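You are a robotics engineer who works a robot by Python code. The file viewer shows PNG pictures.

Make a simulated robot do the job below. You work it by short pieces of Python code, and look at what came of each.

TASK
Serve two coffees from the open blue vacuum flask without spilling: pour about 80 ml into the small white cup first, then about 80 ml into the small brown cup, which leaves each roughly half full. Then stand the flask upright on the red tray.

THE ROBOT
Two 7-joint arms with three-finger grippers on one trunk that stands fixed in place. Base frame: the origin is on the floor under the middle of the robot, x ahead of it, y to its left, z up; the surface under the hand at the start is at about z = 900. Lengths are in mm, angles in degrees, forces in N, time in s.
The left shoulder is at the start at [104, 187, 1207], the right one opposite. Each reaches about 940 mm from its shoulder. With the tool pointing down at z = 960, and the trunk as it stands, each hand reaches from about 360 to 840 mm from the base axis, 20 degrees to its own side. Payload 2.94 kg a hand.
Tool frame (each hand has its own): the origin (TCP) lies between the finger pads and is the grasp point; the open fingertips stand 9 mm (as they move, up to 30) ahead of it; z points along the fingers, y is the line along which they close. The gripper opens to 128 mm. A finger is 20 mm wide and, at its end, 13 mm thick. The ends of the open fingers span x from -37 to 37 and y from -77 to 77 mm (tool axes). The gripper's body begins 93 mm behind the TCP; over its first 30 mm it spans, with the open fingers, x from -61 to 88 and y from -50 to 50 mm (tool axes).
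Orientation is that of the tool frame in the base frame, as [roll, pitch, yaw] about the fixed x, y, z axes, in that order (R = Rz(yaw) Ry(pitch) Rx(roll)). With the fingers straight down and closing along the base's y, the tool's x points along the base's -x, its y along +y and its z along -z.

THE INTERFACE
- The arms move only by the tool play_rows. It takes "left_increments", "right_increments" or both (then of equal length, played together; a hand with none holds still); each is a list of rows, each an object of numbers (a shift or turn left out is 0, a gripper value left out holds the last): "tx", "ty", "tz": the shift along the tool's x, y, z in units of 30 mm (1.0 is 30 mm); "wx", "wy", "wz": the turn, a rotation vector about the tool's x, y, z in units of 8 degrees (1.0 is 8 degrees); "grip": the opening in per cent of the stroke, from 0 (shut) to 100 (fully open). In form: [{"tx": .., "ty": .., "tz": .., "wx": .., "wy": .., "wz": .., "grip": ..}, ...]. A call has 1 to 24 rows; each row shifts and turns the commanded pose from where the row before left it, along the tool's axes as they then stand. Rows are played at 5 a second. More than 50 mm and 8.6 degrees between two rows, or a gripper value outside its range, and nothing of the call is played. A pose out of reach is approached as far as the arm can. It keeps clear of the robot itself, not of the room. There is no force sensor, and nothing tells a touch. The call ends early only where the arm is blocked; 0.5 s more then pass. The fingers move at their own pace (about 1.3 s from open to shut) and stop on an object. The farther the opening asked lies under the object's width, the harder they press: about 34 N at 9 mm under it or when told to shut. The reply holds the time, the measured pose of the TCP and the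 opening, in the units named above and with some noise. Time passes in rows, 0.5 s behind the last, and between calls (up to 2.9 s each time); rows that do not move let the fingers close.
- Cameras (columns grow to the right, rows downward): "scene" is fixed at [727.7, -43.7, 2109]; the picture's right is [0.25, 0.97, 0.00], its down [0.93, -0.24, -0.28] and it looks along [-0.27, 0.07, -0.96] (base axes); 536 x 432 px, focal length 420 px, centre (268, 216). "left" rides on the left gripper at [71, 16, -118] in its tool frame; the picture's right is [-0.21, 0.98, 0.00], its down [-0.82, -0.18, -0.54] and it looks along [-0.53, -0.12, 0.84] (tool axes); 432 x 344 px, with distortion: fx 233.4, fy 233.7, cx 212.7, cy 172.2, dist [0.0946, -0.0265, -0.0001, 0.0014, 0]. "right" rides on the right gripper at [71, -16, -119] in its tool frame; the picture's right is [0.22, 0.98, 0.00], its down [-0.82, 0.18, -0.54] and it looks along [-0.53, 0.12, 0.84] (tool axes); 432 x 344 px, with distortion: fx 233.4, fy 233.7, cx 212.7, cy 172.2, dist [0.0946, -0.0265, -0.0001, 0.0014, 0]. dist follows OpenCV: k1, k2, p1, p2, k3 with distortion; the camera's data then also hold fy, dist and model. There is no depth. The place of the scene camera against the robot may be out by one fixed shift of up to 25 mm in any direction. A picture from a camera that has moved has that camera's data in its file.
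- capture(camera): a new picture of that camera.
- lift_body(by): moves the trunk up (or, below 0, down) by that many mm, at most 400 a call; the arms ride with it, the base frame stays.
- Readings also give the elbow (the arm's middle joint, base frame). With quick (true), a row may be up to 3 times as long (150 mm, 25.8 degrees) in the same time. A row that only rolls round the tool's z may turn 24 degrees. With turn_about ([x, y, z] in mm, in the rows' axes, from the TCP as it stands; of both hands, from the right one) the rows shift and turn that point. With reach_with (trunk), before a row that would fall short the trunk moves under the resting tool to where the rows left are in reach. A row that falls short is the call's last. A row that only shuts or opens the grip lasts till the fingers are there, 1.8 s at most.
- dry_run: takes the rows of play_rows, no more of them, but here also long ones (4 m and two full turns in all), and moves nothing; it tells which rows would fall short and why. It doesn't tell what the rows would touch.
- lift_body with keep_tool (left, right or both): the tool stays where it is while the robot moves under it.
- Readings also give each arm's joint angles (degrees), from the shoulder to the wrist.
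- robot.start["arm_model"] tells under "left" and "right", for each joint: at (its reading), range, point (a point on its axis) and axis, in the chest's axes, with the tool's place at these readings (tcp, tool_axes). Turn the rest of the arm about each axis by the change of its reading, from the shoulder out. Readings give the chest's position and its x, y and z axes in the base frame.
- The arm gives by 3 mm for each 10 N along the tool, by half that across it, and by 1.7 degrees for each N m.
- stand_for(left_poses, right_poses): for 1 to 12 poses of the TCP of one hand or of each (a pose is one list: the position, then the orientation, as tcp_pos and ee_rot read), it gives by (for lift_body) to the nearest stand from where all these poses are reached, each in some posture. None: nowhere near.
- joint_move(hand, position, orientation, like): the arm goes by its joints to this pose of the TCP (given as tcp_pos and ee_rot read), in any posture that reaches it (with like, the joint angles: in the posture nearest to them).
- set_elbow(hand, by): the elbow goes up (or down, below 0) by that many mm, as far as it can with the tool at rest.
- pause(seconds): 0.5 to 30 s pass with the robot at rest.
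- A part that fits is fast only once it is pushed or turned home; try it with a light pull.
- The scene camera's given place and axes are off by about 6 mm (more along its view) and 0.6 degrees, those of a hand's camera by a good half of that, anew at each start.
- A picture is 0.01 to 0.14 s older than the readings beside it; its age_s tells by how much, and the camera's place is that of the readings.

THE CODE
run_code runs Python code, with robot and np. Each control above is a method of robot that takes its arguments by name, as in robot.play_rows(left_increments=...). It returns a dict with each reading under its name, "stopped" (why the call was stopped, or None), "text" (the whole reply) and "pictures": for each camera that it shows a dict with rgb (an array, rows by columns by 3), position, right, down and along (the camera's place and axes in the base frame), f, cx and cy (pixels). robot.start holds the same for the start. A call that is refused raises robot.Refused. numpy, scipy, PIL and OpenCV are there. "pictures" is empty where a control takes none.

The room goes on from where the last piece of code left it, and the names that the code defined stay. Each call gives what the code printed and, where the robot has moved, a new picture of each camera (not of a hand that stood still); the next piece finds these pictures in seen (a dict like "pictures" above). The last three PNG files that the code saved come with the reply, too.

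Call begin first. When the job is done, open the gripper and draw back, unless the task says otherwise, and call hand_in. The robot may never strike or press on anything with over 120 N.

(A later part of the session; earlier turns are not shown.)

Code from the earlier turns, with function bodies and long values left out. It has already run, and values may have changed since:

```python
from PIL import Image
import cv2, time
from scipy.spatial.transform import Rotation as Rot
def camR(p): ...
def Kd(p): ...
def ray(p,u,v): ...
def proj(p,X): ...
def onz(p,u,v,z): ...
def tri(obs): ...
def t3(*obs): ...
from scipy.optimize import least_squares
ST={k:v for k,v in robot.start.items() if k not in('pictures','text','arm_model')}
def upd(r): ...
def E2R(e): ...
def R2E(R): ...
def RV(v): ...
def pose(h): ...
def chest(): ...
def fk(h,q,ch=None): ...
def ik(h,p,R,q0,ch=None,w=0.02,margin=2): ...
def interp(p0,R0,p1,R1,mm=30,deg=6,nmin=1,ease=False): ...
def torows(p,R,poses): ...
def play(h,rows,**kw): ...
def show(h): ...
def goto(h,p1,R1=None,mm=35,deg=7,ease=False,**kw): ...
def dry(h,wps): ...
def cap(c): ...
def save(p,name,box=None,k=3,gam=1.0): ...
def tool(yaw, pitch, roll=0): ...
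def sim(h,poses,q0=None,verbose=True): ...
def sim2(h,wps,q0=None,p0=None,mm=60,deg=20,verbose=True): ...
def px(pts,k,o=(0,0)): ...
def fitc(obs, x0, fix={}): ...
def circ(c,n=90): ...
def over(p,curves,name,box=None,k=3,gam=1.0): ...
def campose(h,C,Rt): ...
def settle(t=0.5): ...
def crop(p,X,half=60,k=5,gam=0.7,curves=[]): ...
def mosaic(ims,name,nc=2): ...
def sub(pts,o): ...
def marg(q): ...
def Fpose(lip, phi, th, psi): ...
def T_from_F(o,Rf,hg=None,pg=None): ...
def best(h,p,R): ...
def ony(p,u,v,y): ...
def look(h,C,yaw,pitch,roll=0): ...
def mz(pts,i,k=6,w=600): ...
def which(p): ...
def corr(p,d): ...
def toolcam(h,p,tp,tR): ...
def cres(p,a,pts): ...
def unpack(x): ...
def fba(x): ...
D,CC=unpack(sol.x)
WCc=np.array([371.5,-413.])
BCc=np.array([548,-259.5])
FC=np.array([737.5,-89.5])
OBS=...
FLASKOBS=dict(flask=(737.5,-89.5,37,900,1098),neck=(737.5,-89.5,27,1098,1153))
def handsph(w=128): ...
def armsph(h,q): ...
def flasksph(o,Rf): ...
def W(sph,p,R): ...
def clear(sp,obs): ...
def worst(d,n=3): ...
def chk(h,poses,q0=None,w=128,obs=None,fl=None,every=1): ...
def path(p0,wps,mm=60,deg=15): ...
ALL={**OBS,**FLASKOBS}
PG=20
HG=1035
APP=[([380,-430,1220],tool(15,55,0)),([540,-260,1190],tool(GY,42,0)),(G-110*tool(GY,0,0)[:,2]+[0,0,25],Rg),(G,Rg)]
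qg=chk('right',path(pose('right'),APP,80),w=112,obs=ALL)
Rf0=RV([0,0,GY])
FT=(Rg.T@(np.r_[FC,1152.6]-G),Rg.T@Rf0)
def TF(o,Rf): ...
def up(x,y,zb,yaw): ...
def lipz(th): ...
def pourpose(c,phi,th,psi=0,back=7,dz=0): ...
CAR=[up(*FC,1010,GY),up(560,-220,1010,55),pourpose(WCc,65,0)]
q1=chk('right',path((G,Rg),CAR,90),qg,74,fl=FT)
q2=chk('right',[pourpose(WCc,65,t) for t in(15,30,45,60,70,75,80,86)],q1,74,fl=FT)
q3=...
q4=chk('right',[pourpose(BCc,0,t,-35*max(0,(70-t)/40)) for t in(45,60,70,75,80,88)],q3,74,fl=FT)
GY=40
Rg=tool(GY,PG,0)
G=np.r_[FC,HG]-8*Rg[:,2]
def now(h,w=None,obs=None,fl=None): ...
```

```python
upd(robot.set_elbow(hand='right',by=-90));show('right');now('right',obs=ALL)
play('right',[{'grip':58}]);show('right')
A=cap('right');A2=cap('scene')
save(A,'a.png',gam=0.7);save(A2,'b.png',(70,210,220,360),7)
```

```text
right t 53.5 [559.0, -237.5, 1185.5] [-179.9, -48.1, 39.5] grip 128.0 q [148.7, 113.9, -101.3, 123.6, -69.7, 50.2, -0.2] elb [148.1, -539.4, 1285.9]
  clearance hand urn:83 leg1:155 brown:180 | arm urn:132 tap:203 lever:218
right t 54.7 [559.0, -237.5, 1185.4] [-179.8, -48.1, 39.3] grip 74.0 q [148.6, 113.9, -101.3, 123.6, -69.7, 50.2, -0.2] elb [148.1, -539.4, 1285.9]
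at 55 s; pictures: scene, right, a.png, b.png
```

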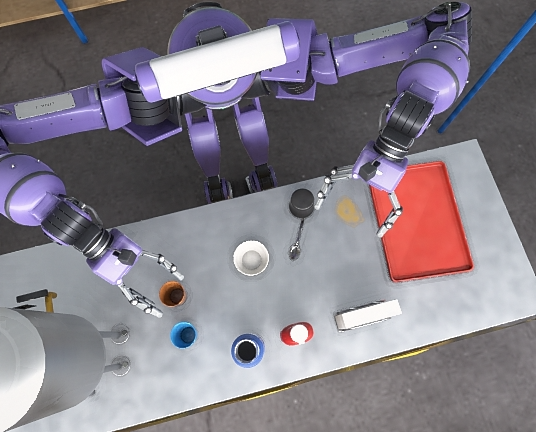

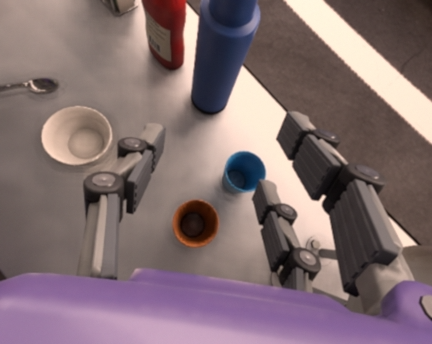

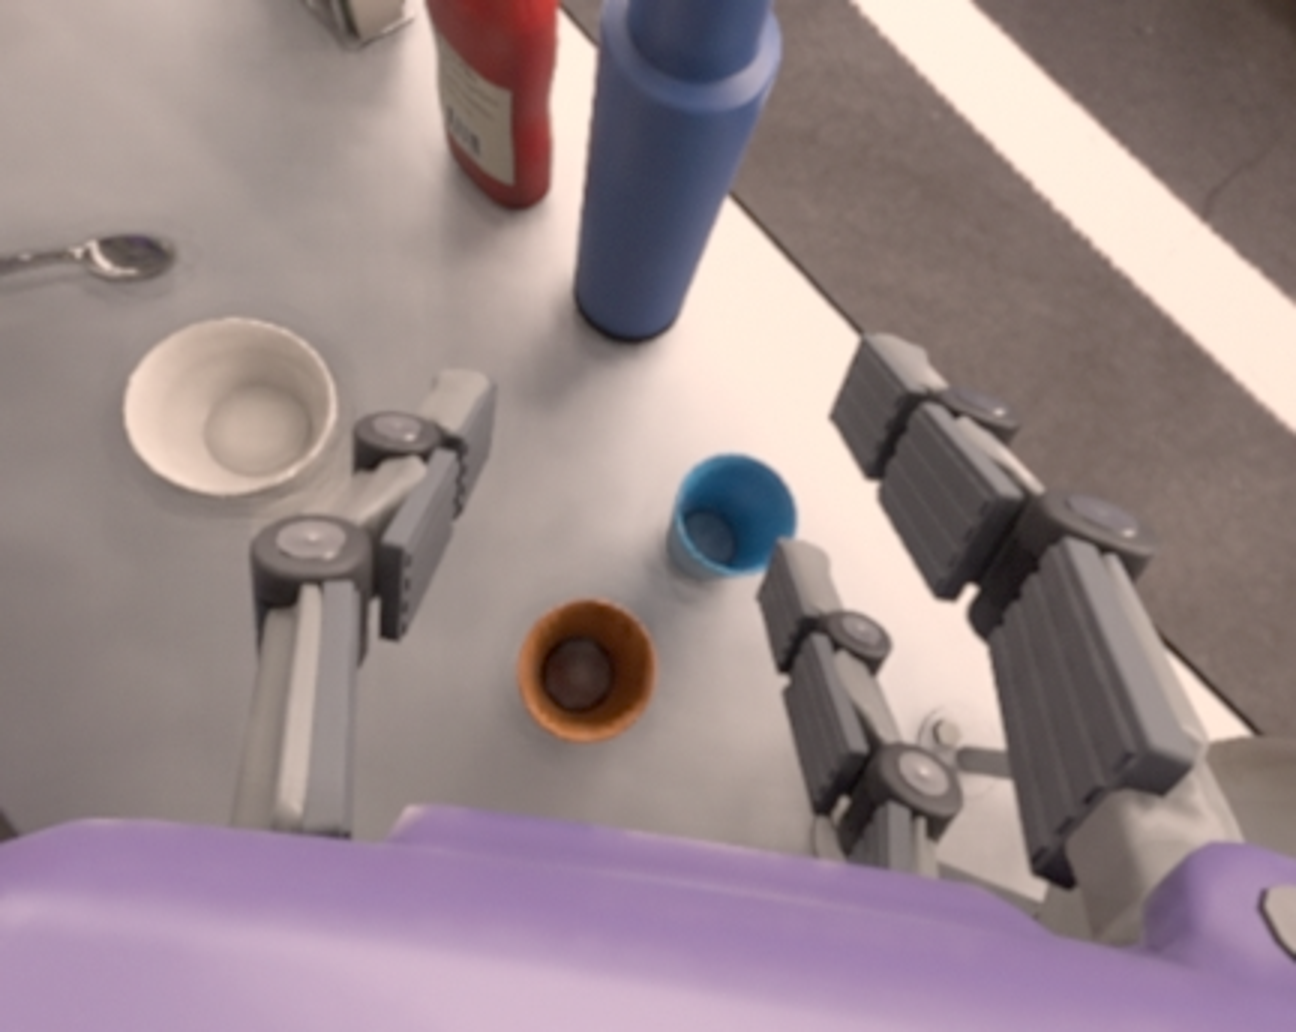

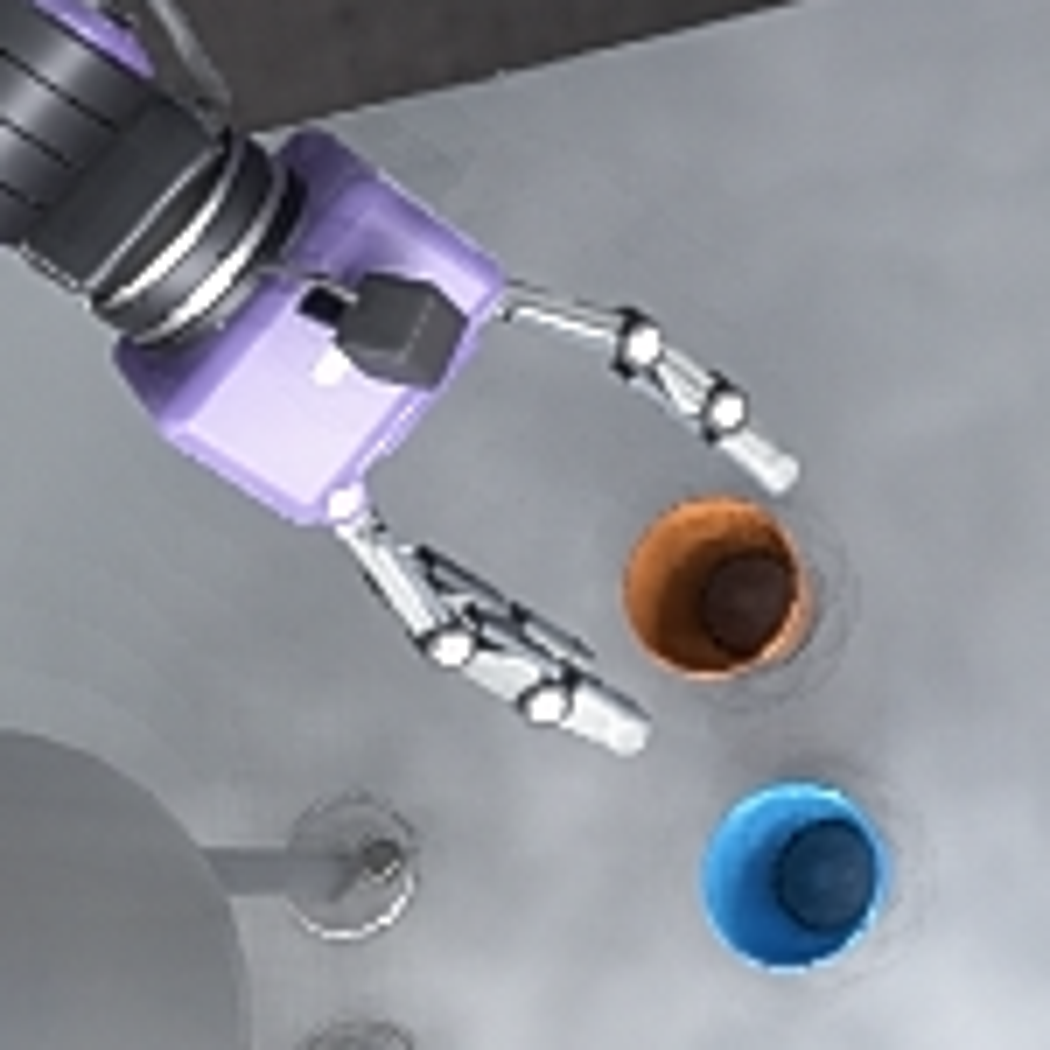

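```python
def ikq(h,p,R,q0,j,val,ch=None):
    q0=np.array(q0,float);fr=[i for i in range(7) if i!=j]
    def f(x):
        q=q0.copy();q[fr]=x;q[j]=val;pp,RR,_=fk(h,q,ch)
        return np.r_[pp-p,4*np.degrees(Rot.from_matrix(R.T@RR).as_rotvec())]
    s=least_squares(f,q0[fr],max_nfev=30);q=q0.copy();q[fr]=s.x;q[j]=val;return q,np.linalg.norm(s.fun)
def manifold(h,p,R,q0,rng=(170,20),st=-12):
    q=np.array(q0,float);q,_,_=ik(h,p,R,q)
    out={}
    for d in(1,-1):
        qq=q.copy();v=q[0]
        while rng[1]<=v<=rng[0]:
            qq,e=ikq(h,p,R,qq,0,v)
            if e>1: break
            out[round(v)]=qq.copy();v+=d*st
    for v in sorted(out): print('  ',out[v].round(0),fk(h,out[v])[2][3].round(0),worst(clear(armsph(h,out[v]),OBS),1))
q=ST['right_joint angles']
print('here');manifold('right',*pose('right'),q)
G=np.r_[FC,HG]-6*Rg[:,2]
print('pre');manifold('right',G-100*tool(GY,0,0)[:,2]+[0,0,50],Rg,[97,93,-76,124,-140,19,60])
print('grasp');manifold('right',G,Rg,[99,79,-78,110,-150,20,70])
```

```text
here
   [ 29. 168. -25. 119.  51.  38. -98.] [ 139. -297. 1520.] urn:153
   [ 41. 146. -18. 120.   1.  26. -55.] [ 114. -419. 1462.] urn:147
   [ 53. 129. -16. 121. -42.  33. -18.] [ 120. -494. 1384.] urn:140
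   [ 65. 120. -22. 121. -55.  40.  -7.] [ 131. -520. 1340.] urn:137
   [ 77. 117. -32. 122. -60.  44.  -4.] [ 137. -529. 1321.] urn:135
   [ 89. 115. -43. 123. -63.  45.  -2.] [ 141. -533. 1310.] urn:135
   [101. 115. -54. 123. -64.  47.  -1.] [ 143. -535. 1303.] urn:134
   [113. 114. -66. 124. -66.  48.  -1.] [ 145. -537. 1298.] urn:134
   [125. 114. -78. 124. -67.  48.  -0.] [ 147. -538. 1294.] urn:133
   [137. 114. -89. 124. -69.  49.   0.] [ 148. -539. 1290.] urn:133
   [ 149.  114. -101.  124.  -70.   50.    1.] [ 150. -540. 1286.] urn:133
   [ 161.  114. -113.  124.  -72.   51.    1.] [ 151. -541. 1282.] urn:133
pre
   [  51.   76.  -12.  120. -110.   36.   12.] [ 241. -519. 1086.] white:81
   [  63.   90.  -33.  121. -114.   21.   25.] [ 239. -532. 1175.] tap:90
   [  75.   94.  -48.  121. -120.   15.   34.] [ 241. -530. 1210.] urn:92
   [  87.   96.  -63.  122. -129.   12.   44.] [ 243. -527. 1233.] urn:92
   [  99.   97.  -77.  122. -139.   10.   56.] [ 245. -523. 1250.] urn:92
   [ 111.   98.  -91.  122. -154.    8.   72.] [ 247. -519. 1266.] urn:92
   [ 123.   97. -105.  122. -174.    7.   93.] [ 249. -514. 1281.] urn:92
   [ 135.   96. -119.  122. -198.    8.  118.] [ 252. -508. 1298.] urn:93
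   [ 147.   94. -133.  121. -221.   10.  143.] [ 257. -498. 1320.] urn:93
   [ 159.   89. -149.  120. -239.   15.  163.] [ 265. -479. 1351.] urn:94
grasp
   [  64.   59.  -23.  106. -121.   39.    8.] [ 315. -447. 1024.] white:-10
   [  76.   72.  -45.  107. -124.   24.   26.] [ 324. -476. 1111.] brown:72
   [  88.   77.  -63.  108. -135.   17.   43.] [ 331. -479. 1163.] urn:71
   [ 100.   79.  -79.  108. -153.   13.   66.] [ 337. -474. 1203.] urn:70
   [ 112.   80.  -95.  108. -180.   11.   98.] [ 343. -464. 1238.] urn:71
   [ 124.   78. -111.  108. -209.   13.  131.] [ 350. -450. 1273.] urn:74
   [ 136.   74. -128.  107. -228.   18.  155.] [ 359. -426. 1311.] urn:79
   [ 148.   66. -147.  107. -238.   28.  175.] [ 373. -378. 1359.] urn:92
at 55 s; pictures: none, as the robot has not moved
```

```python
play('right',[{'grip':88}])
upd(robot.set_elbow(hand='right',by=35));show('right');now('right',obs=ALL)
```

```text
right t 58.1 [558.8, -237.5, 1186.0] [-179.8, -48.1, 39.4] grip 111.6 q [80.5, 116.5, -35.5, 122.1, -60.3, 44.3, -4.2] elb [138.8, -528.5, 1316.5]
  clearance hand urn:90 leg1:160 brown:177 | arm urn:134 tap:213 lever:228
at 58 s; pictures: scene, right
```

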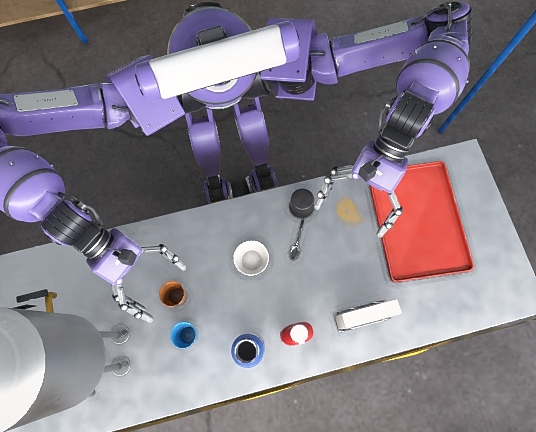

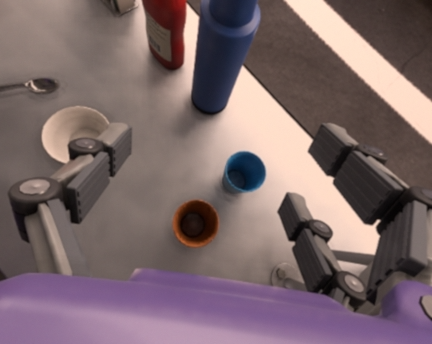

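```python
hz=tool(GY,0,0)[:,2]
PRE=G-100*hz+[0,0,35]
chk('right',path(pose('right'),[(PRE,Rg),(G,Rg)],50),w=112,obs=ALL)
dry('right',[(PRE,Rg),(G,Rg)])
goto('right',(pose('right')[0]+PRE)/2,tool(GY,31,0),mm=25,deg=4);now('right',obs=ALL)
goto('right',PRE,Rg,mm=25,deg=4);now('right',obs=ALL)
def ccap(c): return corr(cap(c),D[c])
A=ccap('right');over(A,[circ([*FC,901,36]),circ([*FC,1090,37])],'a.png',gam=0.8)
```

```text
[ 583. -217. 1158.] q[ 77. 112. -38. 124. -70.  34.   1.] e0/0 elb[ 160. -534. 1299.] | hand urn:98 blue:145 | arm urn:127
[ 608. -197. 1129.] q[ 75. 107. -40. 125. -83.  26.   8.] e0/0 elb[ 187. -537. 1272.] | hand urn:105 blue:115 | arm urn:116
[ 632. -177. 1101.] q[  71.  100.  -41.  123. -100.   21.   19.] e0/0 elb[ 215. -537. 1234.] | hand blue:86 flask:90 | arm urn:103
[ 657. -157. 1072.] q[  63.   90.  -35.  120. -118.   19.   28.] e0/0 elb[ 240. -532. 1174.] | hand blue:60 flask:62 | arm tap:87
[ 682. -136. 1060.] q[  67.   82.  -38.  117. -120.   22.   26.] e0/0 elb[ 270. -516. 1143.] | hand flask:37 neck:49 | arm tap:80
[ 708. -115. 1049.] q[  71.   76.  -40.  112. -122.   25.   25.] e0/0 elb[ 298. -496. 1119.] | hand flask:19 neck:37 | arm urn:77
[ 733.  -93. 1037.] q[  74.   71.  -42.  107. -123.   26.   23.] e0/0 elb[ 323. -474. 1101.] | hand flask:15 ket:24 | arm white:65
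every row is in reach
right t 59.3 [609.8, -197.7, 1130.3] [180.0, -58.7, 40.4] grip 111.6 q [74.8, 105.9, -41.0, 123.8, -81.7, 26.5, 6.2] elb [188.4, -536.8, 1273.0]
  err [ 2.11 -0.25  1.27] [-0.19  0.23  0.4 ]
  clearance hand urn:101 blue:116 neck:123 | arm urn:113 tap:146 lever:166
right t 60.5 [655.8, -158.1, 1071.9] [-179.9, -70.3, 39.9] grip 111.6 q [65.4, 90.6, -40.0, 120.3, -121.3, 16.0, 31.4] elb [240.6, -529.3, 1188.0]
  err [-0.78 -0.7  -0.15] [ 0.22 -0.21 -0.01]
  clearance hand blue:59 flask:63 neck:73 | arm tap:88 urn:91 tap2:111
at 60 s; pictures: scene, right, a.png
```

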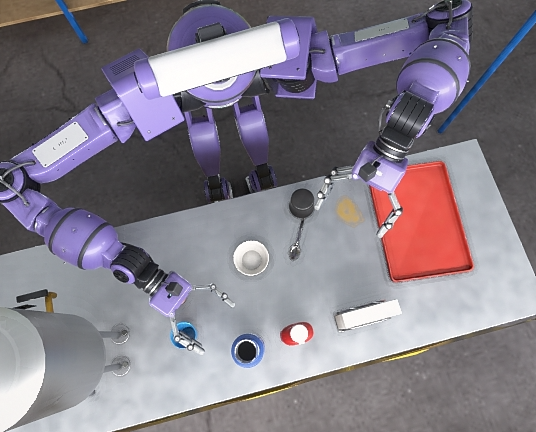

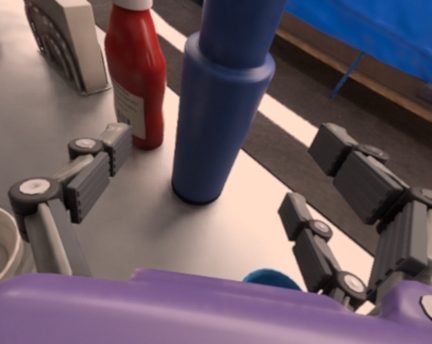

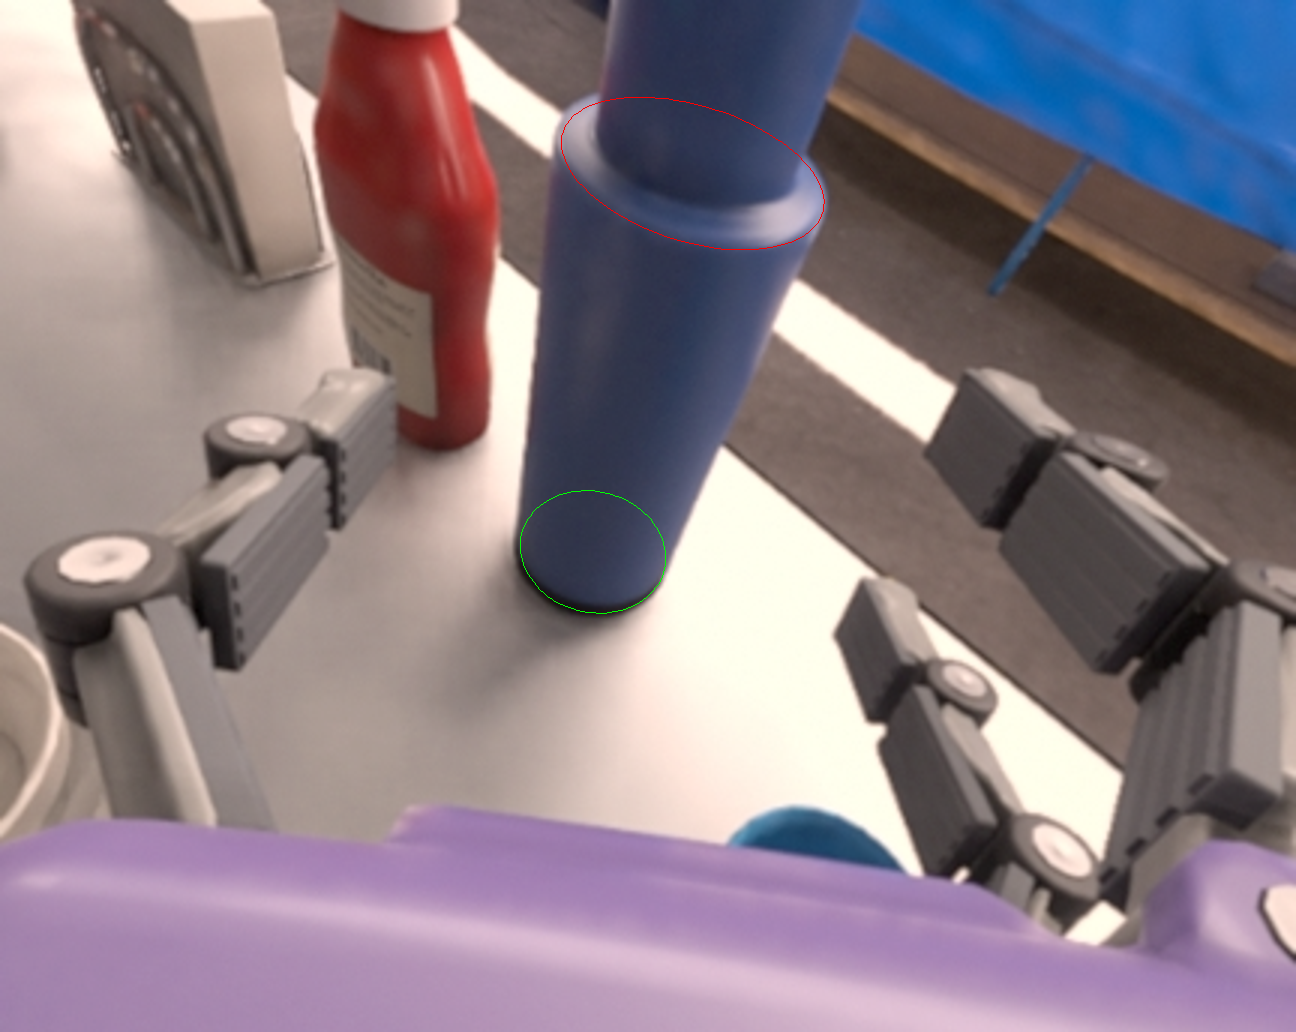

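```python
G=G+1.0*np.array([-np.sin(np.radians(GY)),np.cos(np.radians(GY)),0])
goto('right',(PRE+G)/2,Rg,mm=15);now('right',obs=ALL)
goto('right',G,Rg,mm=12);now('right',obs=ALL)
A=ccap('right');over(A,[circ([*FC,901,36]),circ([*FC,1090,37])],'a.png',gam=0.8)
B=ccap('scene');save(B,'b.png',(180,290,320,400),8)
print(fk('right',ST['right_joint angles'])[0])
```

```text
right t 61.7 [695.9, -120.4, 1054.8] [179.3, -69.9, 40.7] grip 111.6 q [70.8, 79.5, -42.4, 113.9, -123.2, 22.6, 27.9] elb [290.0, -506.3, 1138.4]
  err [1.34 4.48 0.25] [-0.25 -0.08  0.04]
  clearance hand flask:22 neck:36 blue:56 | arm urn:79 tap:83 white:91
right t 63.1 [730.7, -93.3, 1038.0] [-179.8, -70.1, 39.4] grip 111.6 q [74.1, 71.2, -44.8, 107.1, -126.1, 24.1, 26.5] elb [322.9, -474.6, 1111.1]
  err [-1.84 -0.94  0.95] [ 0.12 -0.03 -0.41]
  clearance hand flask:13 ket:25 neck:33 | arm brown:73 urn:76 white:77
[ 730.71  -94.13 1037.4 ]
at 63 s; pictures: scene, right, a.png, b.png
```

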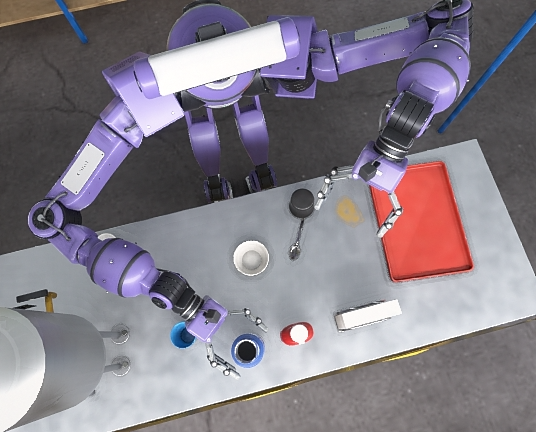

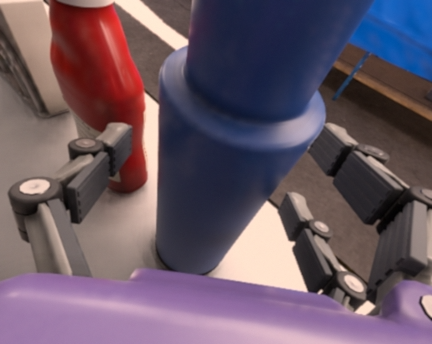

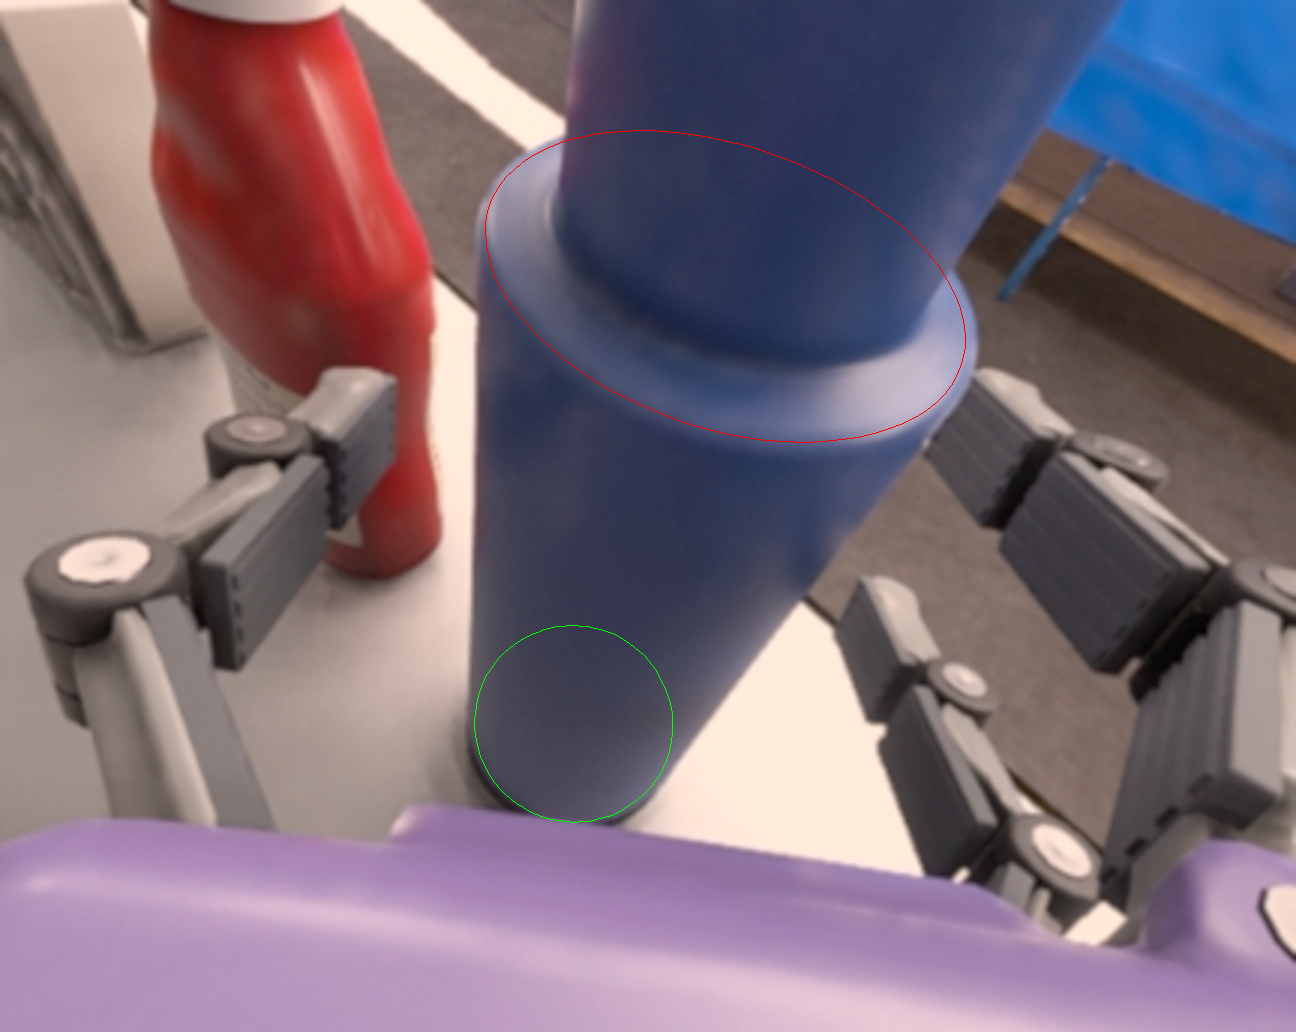

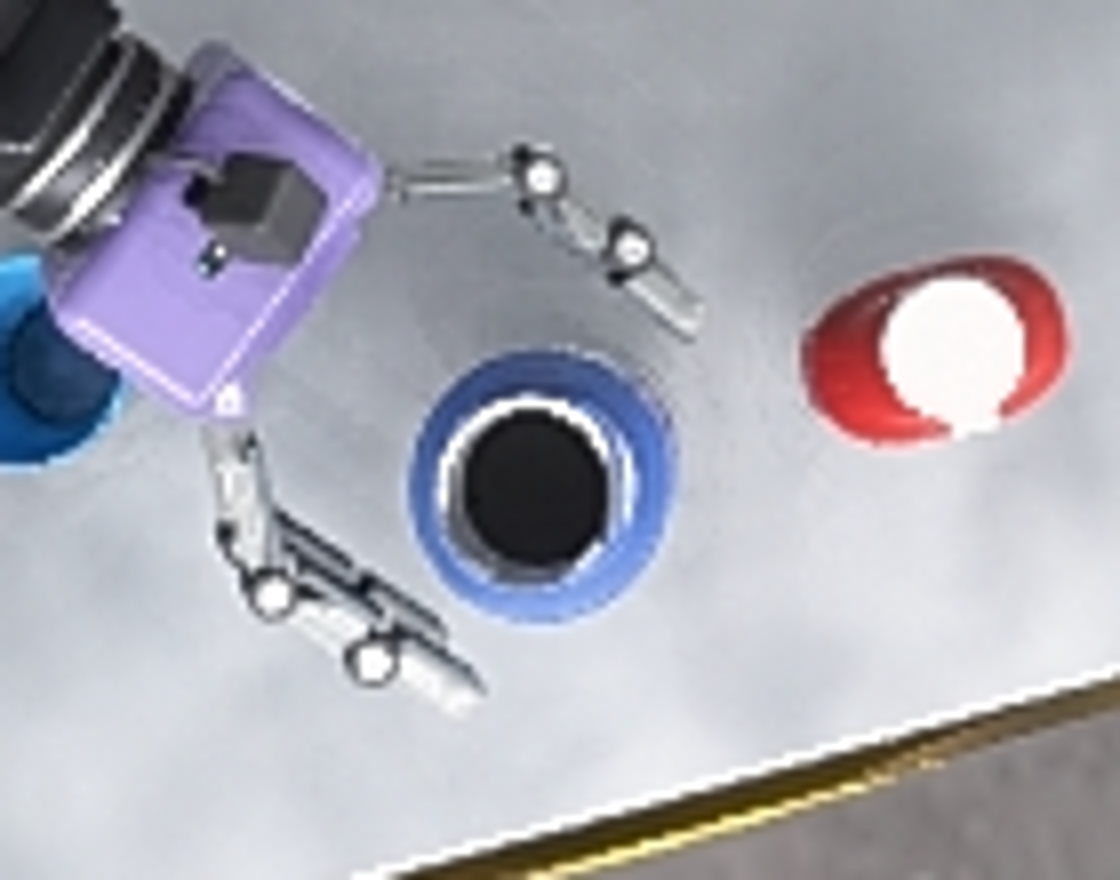

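```python
p,R=pose('right');goto('right',p+3*hz)
play('right',[{'grip':66}]);show('right')
play('right',[{'grip':59}]);show('right')
play('right',[{'grip':0}]);settle(0.6);show('right')
GP,GR=pose('right');GPk=fk('right',ST['right_joint angles'])[:2];print(GPk[0],R2E(GPk[1]))
Ag=cap('right');over(corr(Ag,D['right']),[circ([*FC,901,36]),circ([*FC,1090,37])],'a.png',gam=0.8)
Bg=ccap('scene');save(Bg,'b.png',(180,290,320,400),8)
```

```text
right t 63.7 [732.2, -92.3, 1036.7] [-179.8, -70.3, 39.5] grip 111.6 q [74.1, 70.9, -44.8, 106.8, -126.2, 24.2, 26.4] elb [317.8, -474.6, 1110.4]
  err [-0.8  -0.93 -1.3 ] [ 0.13 -0.15  0.1 ]
right t 64.7 [732.1, -92.3, 1036.7] [-179.8, -70.3, 39.5] grip 83.9 q [74.1, 70.9, -44.8, 106.8, -126.2, 24.2, 26.4] elb [317.8, -474.6, 1110.4]
right t 65.4 [732.1, -92.4, 1036.7] [-179.8, -70.1, 39.4] grip 75.1 q [74.1, 70.9, -44.8, 106.8, -126.2, 24.2, 26.4] elb [317.8, -474.6, 1110.4]
right t 66.8 [732.6, -92.7, 1036.7] [179.2, -69.9, 40.2] grip 72.5 q [74.2, 70.9, -44.9, 106.8, -126.3, 24.5, 26.3] elb [321.8, -474.5, 1111.8]
[ 732.23  -94.21 1035.08] [179.31 -69.87  40.22]
at 67 s; pictures: scene, right, a.png, b.png
```

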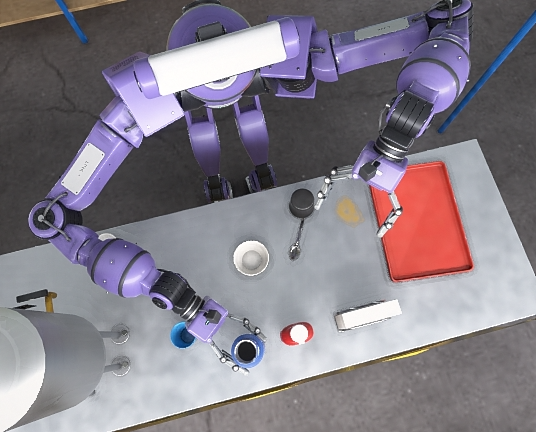

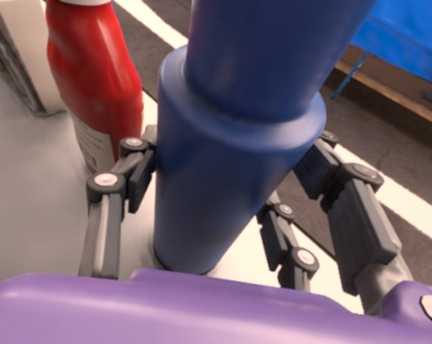

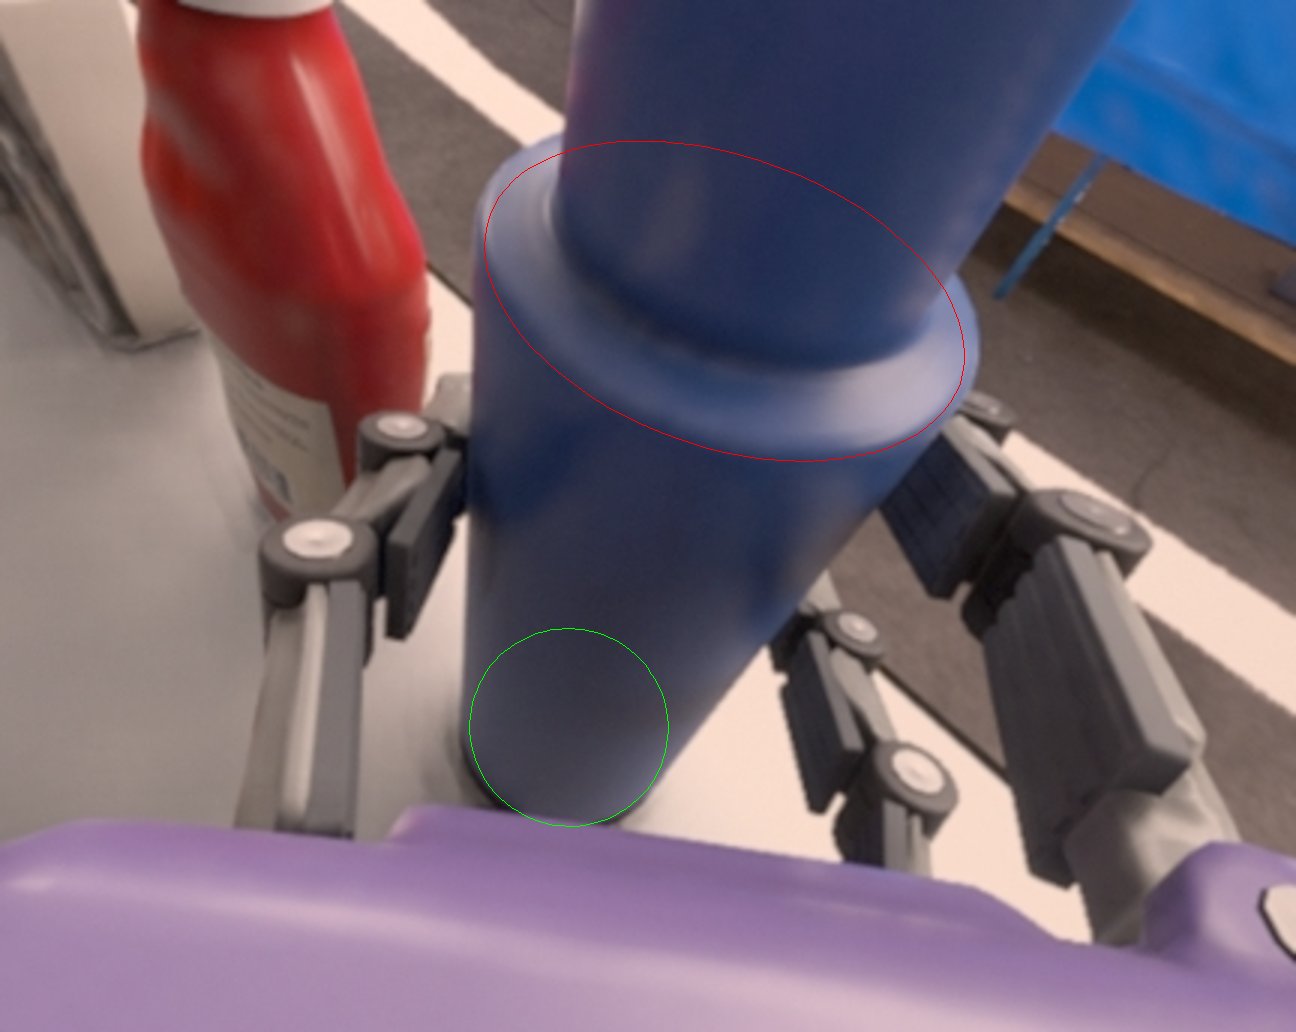

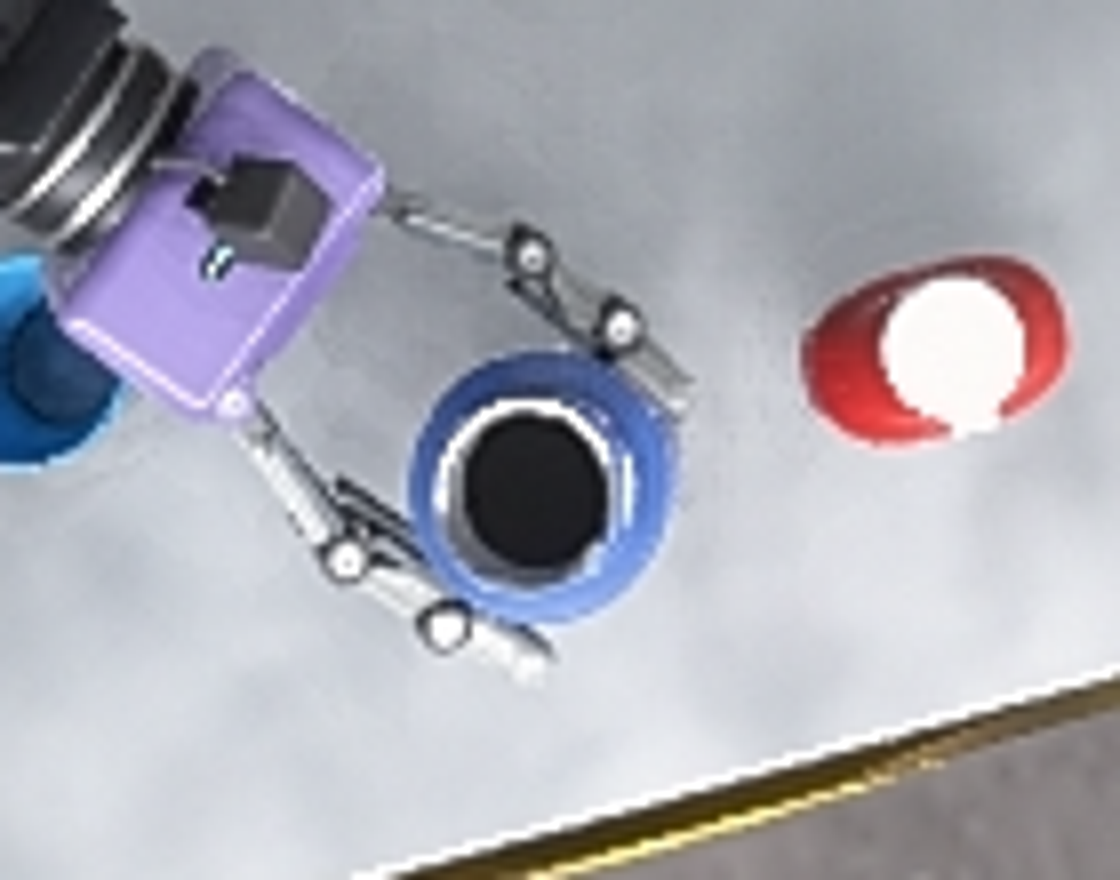

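```python
Rf0=RV([0,0,GY]);FT=(GR.T@(np.r_[FC+[0.5,0],1152.6]-GP),GR.T@Rf0);print(FT)
def mkW(phi,psi0,psi1):
    return lambda t,**k: pourpose(WCc,phi,t,psi0+(psi1-psi0)*min(1,t/70),**k)
for phi,psi0,psi1 in((65,0,0),(75,15,20),(85,25,30)):
    PW=mkW(phi,psi0,psi1);print('==',phi,psi0,psi1)
    CAR=[up(*FC,1020,GY),up(570,-220,1020,50),PW(0)]
    q1=chk('right',path((GP,GR),CAR,60),None,74,fl=FT,every=2)
    q2=chk('right',[PW(t) for t in(8,15,22,30,38,45,52,60,70,75,80,86)],q1,74,fl=FT,every=2)
    dry('right',CAR+[PW(t) for t in(15,30,45,60,70,80,86)])
```

```text
(array([110.97,   1.52, -34.  ]), array([[ 0.34,  0.  ,  0.94],
       [-0.01, -1.  ,  0.  ],
       [ 0.94, -0.01, -0.34]]))
== 65 0 0
[ 732.  -93. 1096.] q[  80.   74.  -44.  108. -119.   29.   25.] e0/0 elb[ 327. -477. 1144.] | hand ket:45 ketcap:51 | arm urn:74 | fl ket:40 table:60
[ 690. -126. 1156.] q[  81.   85.  -41.  114. -102.   28.   17.] e0/0 elb[ 285. -509. 1196.] | hand urn:106 ketcap:106 | arm urn:75 | fl blue:75 ket:76
[ 607. -191. 1156.] q[ 57. 108. -28. 121. -44.  14. -35.] e0/0 elb[ 175. -539. 1279.] | hand urn:85 blue:138 | arm urn:105 | fl blue:43 brown:51
[ 530. -261. 1154.] q[ 89. 125. -71. 125.   8.  28. -92.] e0/0 elb[  82. -529. 1332.] | hand urn:73 tap:114 | arm urn:139 | fl brown:43 blue:64
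[ 460. -334. 1150.] q[  92.  136.  -83.  120.   11.   49. -102.] e0/0 elb[  21. -513. 1347.] | hand tap:71 urn:76 | arm tap:175 | fl brown:53 white:66
[ 391. -408. 1145.] q[  92.  141.  -92.  110.    9.   70. -109.] e0/0 elb[ -10. -500. 1352.] | hand tap:64 lever:82 | arm lever2:215 | fl white:34 tap:106
[ 356. -444. 1143.] q[  92.  142.  -96.  104.    7.   80. -113.] e0/0 elb[ -17. -498. 1351.] | hand tap:77 lever:89 | arm lever2:236 | fl white:32 table:107
[ 349. -459. 1138.] q[  89.  143.  -92.  103.    2.   79. -110.] e0/0 elb[ -18. -491. 1364.] | hand tap:81 lever:88 | arm lever2:248 | fl white:22 table:97
[ 338. -482. 1122.] q[  84.  145.  -85.  103.   -9.   76. -106.] e0/0 elb[ -17. -479. 1383.] | hand tap:90 lever:92 | arm lever2:261 | fl white:50 table:80
[ 328. -504. 1093.] q[ 97. 145. -86. 107. -33.  76. -90.] e0/0 elb[ -36. -491. 1349.] | hand tap:83 lever:90 | arm urn:254 | fl table:59 white:81
[ 322. -517. 1060.] q[ 90. 145. -82. 112. -46.  70. -83.] e0/0 elb[ -25. -486. 1367.] | hand tap:83 lever:88 | arm urn:235 | fl table:44 white:73
[ 318. -526. 1019.] q[ 81. 142. -76. 121. -64.  65. -67.] e0/0 elb[   6. -486. 1385.] | hand white:67 tap:83 | arm urn:206 | fl white:32 table:39
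[ 317. -527. 1005.] q[ 76. 139. -71. 125. -75.  67. -55.] e0/0 elb[  30. -491. 1388.] | hand white:65 table:75 | arm tap:189 | fl white:12 table:48
[ 318. -525. 1017.] q[ 74. 138. -66. 127. -79.  72. -49.] e0/0 elb[  39. -491. 1389.] | hand white:68 tap:76 | arm urn:182 | fl white:15 table:70
every row is in reach
== 75 15 20
[ 732.  -93. 1096.] q[  80.   74.  -44.  108. -119.   29.   25.] e0/0 elb[ 327. -477. 1144.] | hand ket:45 ketcap:51 | arm urn:74 | fl ket:40 table:60
[ 690. -126. 1156.] q[  81.   85.  -41.  114. -102.   28.   17.] e0/0 elb[ 285. -509. 1196.] | hand urn:106 ketcap:106 | arm urn:75 | fl blue:75 ket:76
[ 607. -191. 1156.] q[ 57. 108. -28. 121. -44.  14. -35.] e0/0 elb[ 175. -539. 1279.] | hand urn:85 blue:138 | arm urn:105 | fl blue:43 brown:51
[ 531. -261. 1154.] q[ 89. 126. -72. 125.   8.  27. -91.] e0/0 elb[  81. -528. 1332.] | hand urn:74 tap:116 | arm urn:141 | fl brown:43 blue:63
[ 463. -335. 1150.] q[  93.  137.  -84.  121.   11.   47. -102.] e0/0 elb[  15. -511. 1347.] | hand tap:72 urn:76 | arm tap:180 | fl brown:53 white:67
[ 394. -409. 1145.] q[  93.  143.  -93.  112.    9.   66. -108.] e0/0 elb[ -21. -496. 1352.] | hand tap:63 lever:83 | arm lever2:224 | fl white:34 tap:102
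[ 360. -446. 1143.] q[  93.  144.  -97.  106.    8.   75. -111.] e0/0 elb[ -30. -492. 1352.] | hand tap:77 lever:88 | arm lever2:247 | fl white:32 tap:102
[ 356. -461. 1138.] q[  82.  145.  -90.  105.    8.   74. -115.] e2/0 elb[ -15. -478. 1385.] | hand tap:80 lever:86 | arm lever2:256 | fl white:22 tap:95
[ 352. -474. 1131.] q[  88.  145.  -90.  104.   -2.   72. -109.] e6/2 elb[ -26. -484. 1369.] | hand tap:79 lever:86 | arm lever2:259 | fl white:27 table:88
[ 349. -486. 1122.] q[  95.  145.  -90.  104.  -14.   72. -101.] e9/2 elb[ -35. -490. 1351.] | hand tap:79 lever:87 | arm lever2:260 | fl white:51 table:80
[ 346. -498. 1109.] q[102. 145. -90. 105. -27.  71. -94.] e12/3 elb[ -42. -497. 1332.] | hand tap:74 lever:87 | arm lever2:259 | fl table:70 white:72
[ 343. -509. 1093.] q[106. 145. -90. 107. -39.  70. -88.] e14/4 elb[ -45. -501. 1319.] | hand tap:73 lever:85 | arm lever2:255 | fl table:60 white:82
[ 341. -517. 1077.] q[108. 145. -90. 110. -48.  69. -83.] e16/4 elb[ -46. -502. 1315.] | hand tap:74 lever:82 | arm lever2:250 | fl table:51 white:82
[ 339. -524. 1059.] q[108. 145. -90. 114. -57.  66. -79.] e16/4 elb[ -46. -502. 1316.] | hand tap:74 lever:81 | arm lever:243 | fl table:42 white:74
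[ 337. -529. 1037.] q[105. 145. -90. 120. -67.  61. -72.] e16/4 elb[ -44. -499. 1324.] | hand tap:75 white:79 | arm lever:234 | fl table:32 white:55
[ 336. -533. 1018.] q[103. 145. -90. 127. -83.  59. -61.] e12/3 elb[ -42. -497. 1330.] | hand tap:76 table:79 | arm tap:227 | fl table:32 white:32
[ 336. -534. 1008.] q[100. 145. -90. 131. -90.  57. -55.] e8/2 elb[ -40. -495. 1337.] | hand table:68 white:75 | arm tap:226 | fl white:24 table:32
[ 336. -534. 1004.] q[100. 145. -90. 135. -98.  58. -50.] e3/1 elb[ -40. -494. 1339.] | hand table:64 white:72 | arm tap:228 | fl white:12 table:39
[ 336. -532. 1016.] q[  99.  145.  -87.  138. -103.   62.  -46.] e0/0 elb[ -37. -493. 1343.] | hand tap:74 white:75 | arm tap:235 | fl white:15 table:64
every row is in reach
== 85 25 30
[ 732.  -93. 1096.] q[  80.   74.  -44.  108. -119.   29.   25.] e0/0 elb[ 327. -477. 1144.] | hand ket:45 ketcap:51 | arm urn:74 | fl ket:40 table:60
[ 690. -126. 1156.] q[  81.   85.  -41.  114. -102.   28.   17.] e0/0 elb[ 285. -509. 1196.] | hand urn:106 ketcap:106 | arm urn:75 | fl blue:75 ket:76
[ 607. -191. 1156.] q[ 57. 108. -28. 121. -44.  14. -35.] e0/0 elb[ 175. -539. 1279.] | hand urn:85 blue:138 | arm urn:105 | fl blue:43 brown:51
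[ 525. -269. 1154.] q[ 90. 127. -73. 125.   9.  29. -93.] e0/0 elb[  74. -527. 1334.] | hand urn:72 tap:114 | arm urn:145 | fl brown:42 blue:68
[ 445. -358. 1148.] q[  93.  138.  -86.  119.   11.   52. -104.] e0/0 elb[   4. -507. 1349.] | hand tap:63 urn:77 | arm tap:191 | fl white:46 brown:74
[ 365. -447. 1143.] q[  93.  144.  -97.  106.    8.   75. -111.] e0/0 elb[ -26. -494. 1351.] | hand tap:72 lever:83 | arm lever2:243 | fl white:32 tap:97
[ 364. -463. 1138.] q[  91.  145.  -93.  105.    3.   72. -111.] e0/0 elb[ -29. -487. 1361.] | hand tap:72 lever:78 | arm lever2:254 | fl white:22 tap:85
[ 362. -476. 1131.] q[  88.  145.  -90.  105.   -0.   70. -112.] e3/1 elb[ -25. -484. 1371.] | hand tap:67 lever:76 | arm lever2:258 | fl white:26 tap:79
[ 361. -488. 1121.] q[  93.  145.  -90.  104.  -10.   68. -107.] e6/2 elb[ -32. -488. 1357.] | hand tap:66 lever:75 | arm lever2:259 | fl white:51 tap:77
[ 360. -501. 1108.] q[  98.  145.  -90.  105.  -21.   66. -103.] e10/2 elb[ -38. -493. 1344.] | hand tap:63 lever:70 | arm lever2:257 | fl table:70 white:72
[ 359. -512. 1093.] q[101. 145. -90. 107. -32.  63. -98.] e14/3 elb[ -41. -496. 1335.] | hand tap:59 lever:69 | arm lever2:253 | fl table:60 tap:77
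[ 358. -520. 1077.] q[102. 145. -90. 110. -40.  60. -95.] e17/4 elb[ -42. -496. 1333.] | hand tap:58 lever:70 | arm lever2:247 | fl table:51 tap:77
[ 358. -527. 1059.] q[101. 145. -90. 114. -49.  55. -91.] e19/4 elb[ -41. -495. 1336.] | hand tap:58 lever:70 | arm lever:240 | fl table:42 white:74
[ 357. -533. 1036.] q[ 98. 145. -90. 119. -60.  48. -85.] e21/4 elb[ -38. -493. 1345.] | hand tap:58 lever:71 | arm lever:231 | fl table:32 white:55
[ 357. -537. 1018.] q[ 95. 145. -90. 127. -81.  42. -70.] e21/4 elb[ -35. -490. 1351.] | hand tap:59 table:73 | arm tap:224 | fl table:32 white:33
[ 357. -538. 1008.] q[ 92. 145. -90. 131. -93.  40. -60.] e18/3 elb[ -32. -488. 1358.] | hand table:62 tap:62 | arm tap:224 | fl white:24 table:32
[ 357. -538. 1003.] q[  91.  145.  -90.  134. -105.   40.  -50.] e14/2 elb[ -30. -487. 1361.] | hand table:58 tap:65 | arm tap:227 | fl white:12 table:39
[ 357. -537. 1016.] q[  96.  145.  -90.  138. -113.   49.  -45.] e13/2 elb[ -36. -491. 1348.] | hand tap:61 table:70 | arm white:227 | fl white:15 table:65
every row is in reach
at 67 s; pictures: scene
```

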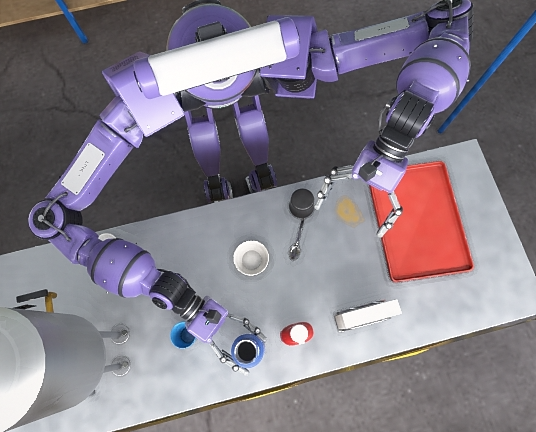

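```python
goto('right',GP+[0,0,20],GR,mm=6,ease=True);settle()
A=cap('right')
def diffim(a,b): 
    e=lambda x:cv2.Canny(cv2.GaussianBlur(cv2.cvtColor(x['rgb'],cv2.COLOR_RGB2GRAY),(3,3),0),20,50)
    o=b['rgb'].copy();o[e(a)>0]=[0,255,0];return o
goto('right',GP+[0,0,130],GR,mm=18,ease=True);settle();now('right',fl=FT)
A2=cap('right');save(diffim(Ag,A2),'a.png')
```

```text
right t 69.0 [733.9, -91.1, 1058.9] [-179.6, -70.5, 39.4] grip 71.7 q [77.4, 72.6, -45.9, 107.4, -123.8, 24.9, 26.8] elb [324.0, -475.0, 1128.2]
  err [1.3 1.6 2.2] [ 0.7  -0.2   0.33]
right t 71.8 [732.4, -94.4, 1165.3] [179.2, -69.2, 40.3] grip 71.7 q [88.4, 76.7, -44.2, 107.9, -109.7, 34.4, 22.1] elb [333.0, -476.1, 1184.1]
  err [-0.2 -1.7 -1.4] [-0.45  0.53  0.1 ]
  clearance hand ketcap:73 ket:106 urn:128 | arm urn:71 tap:99 lever:110 | fl ket:43 ketcap:67 blue:116
at 72 s; pictures: scene, right, a.png
```

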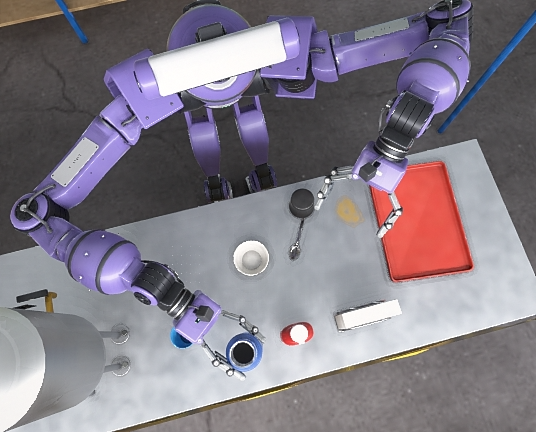

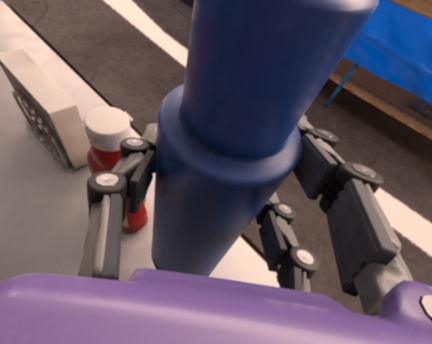

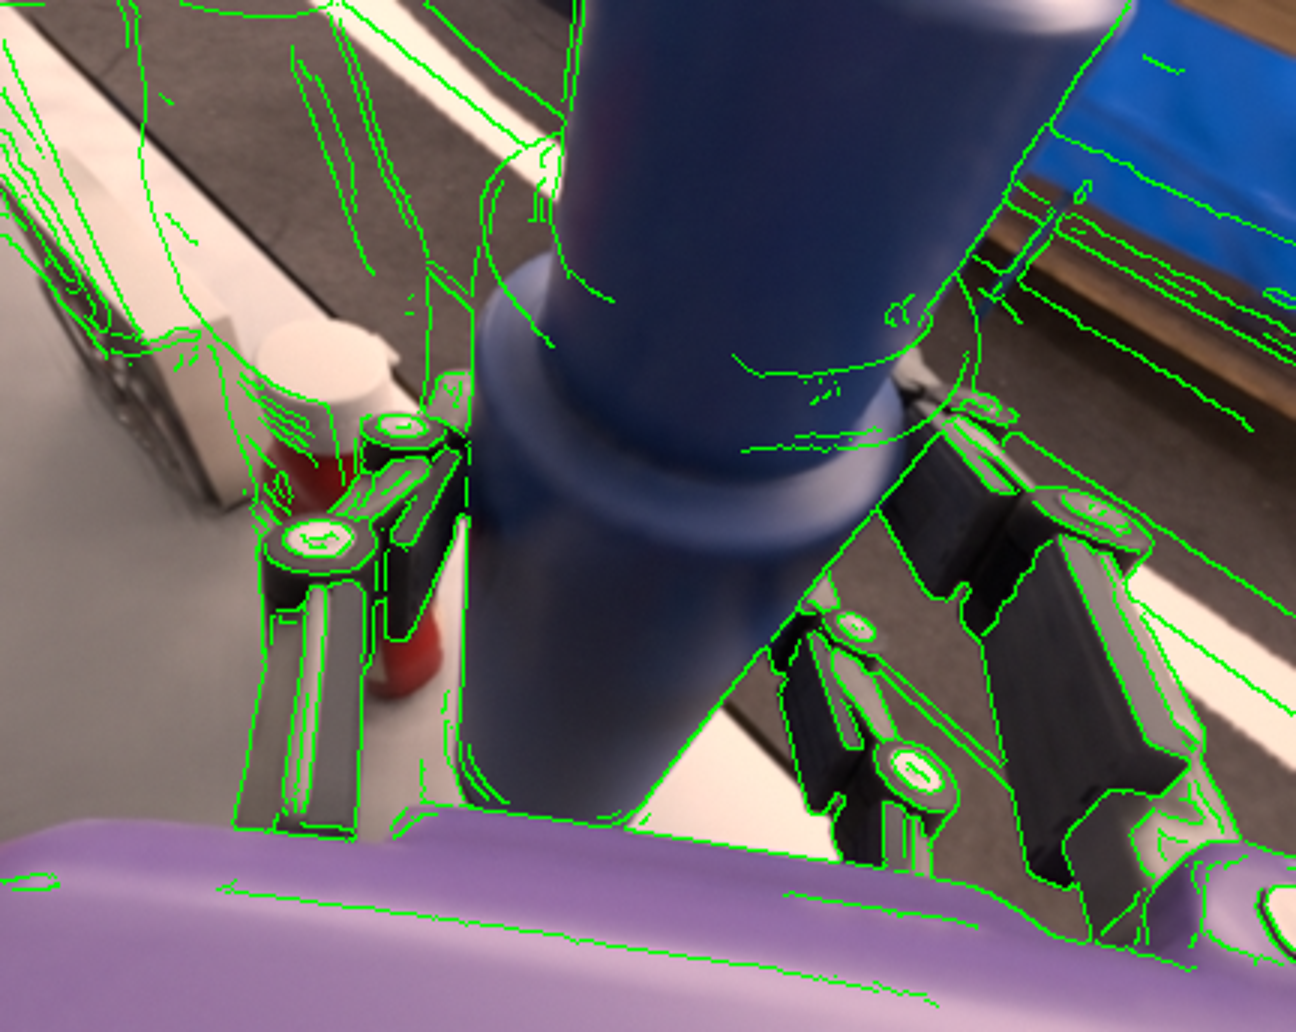

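```python
A3=cap('right');show('right')
mosaic([Image.fromarray(x['rgb']).resize((648,516)) for x in (Ag,A,A2)]+[Image.fromarray(diffim(A2,A3)).resize((648,516))],'a.png')
```

```text
right t 72.3 [732.5, -94.4, 1165.1] [179.2, -69.2, 40.2] grip 71.7 q [88.4, 76.7, -44.2, 107.9, -109.7, 34.4, 22.1] elb [333.0, -476.1, 1184.1]
at 72 s; pictures: a.png
```

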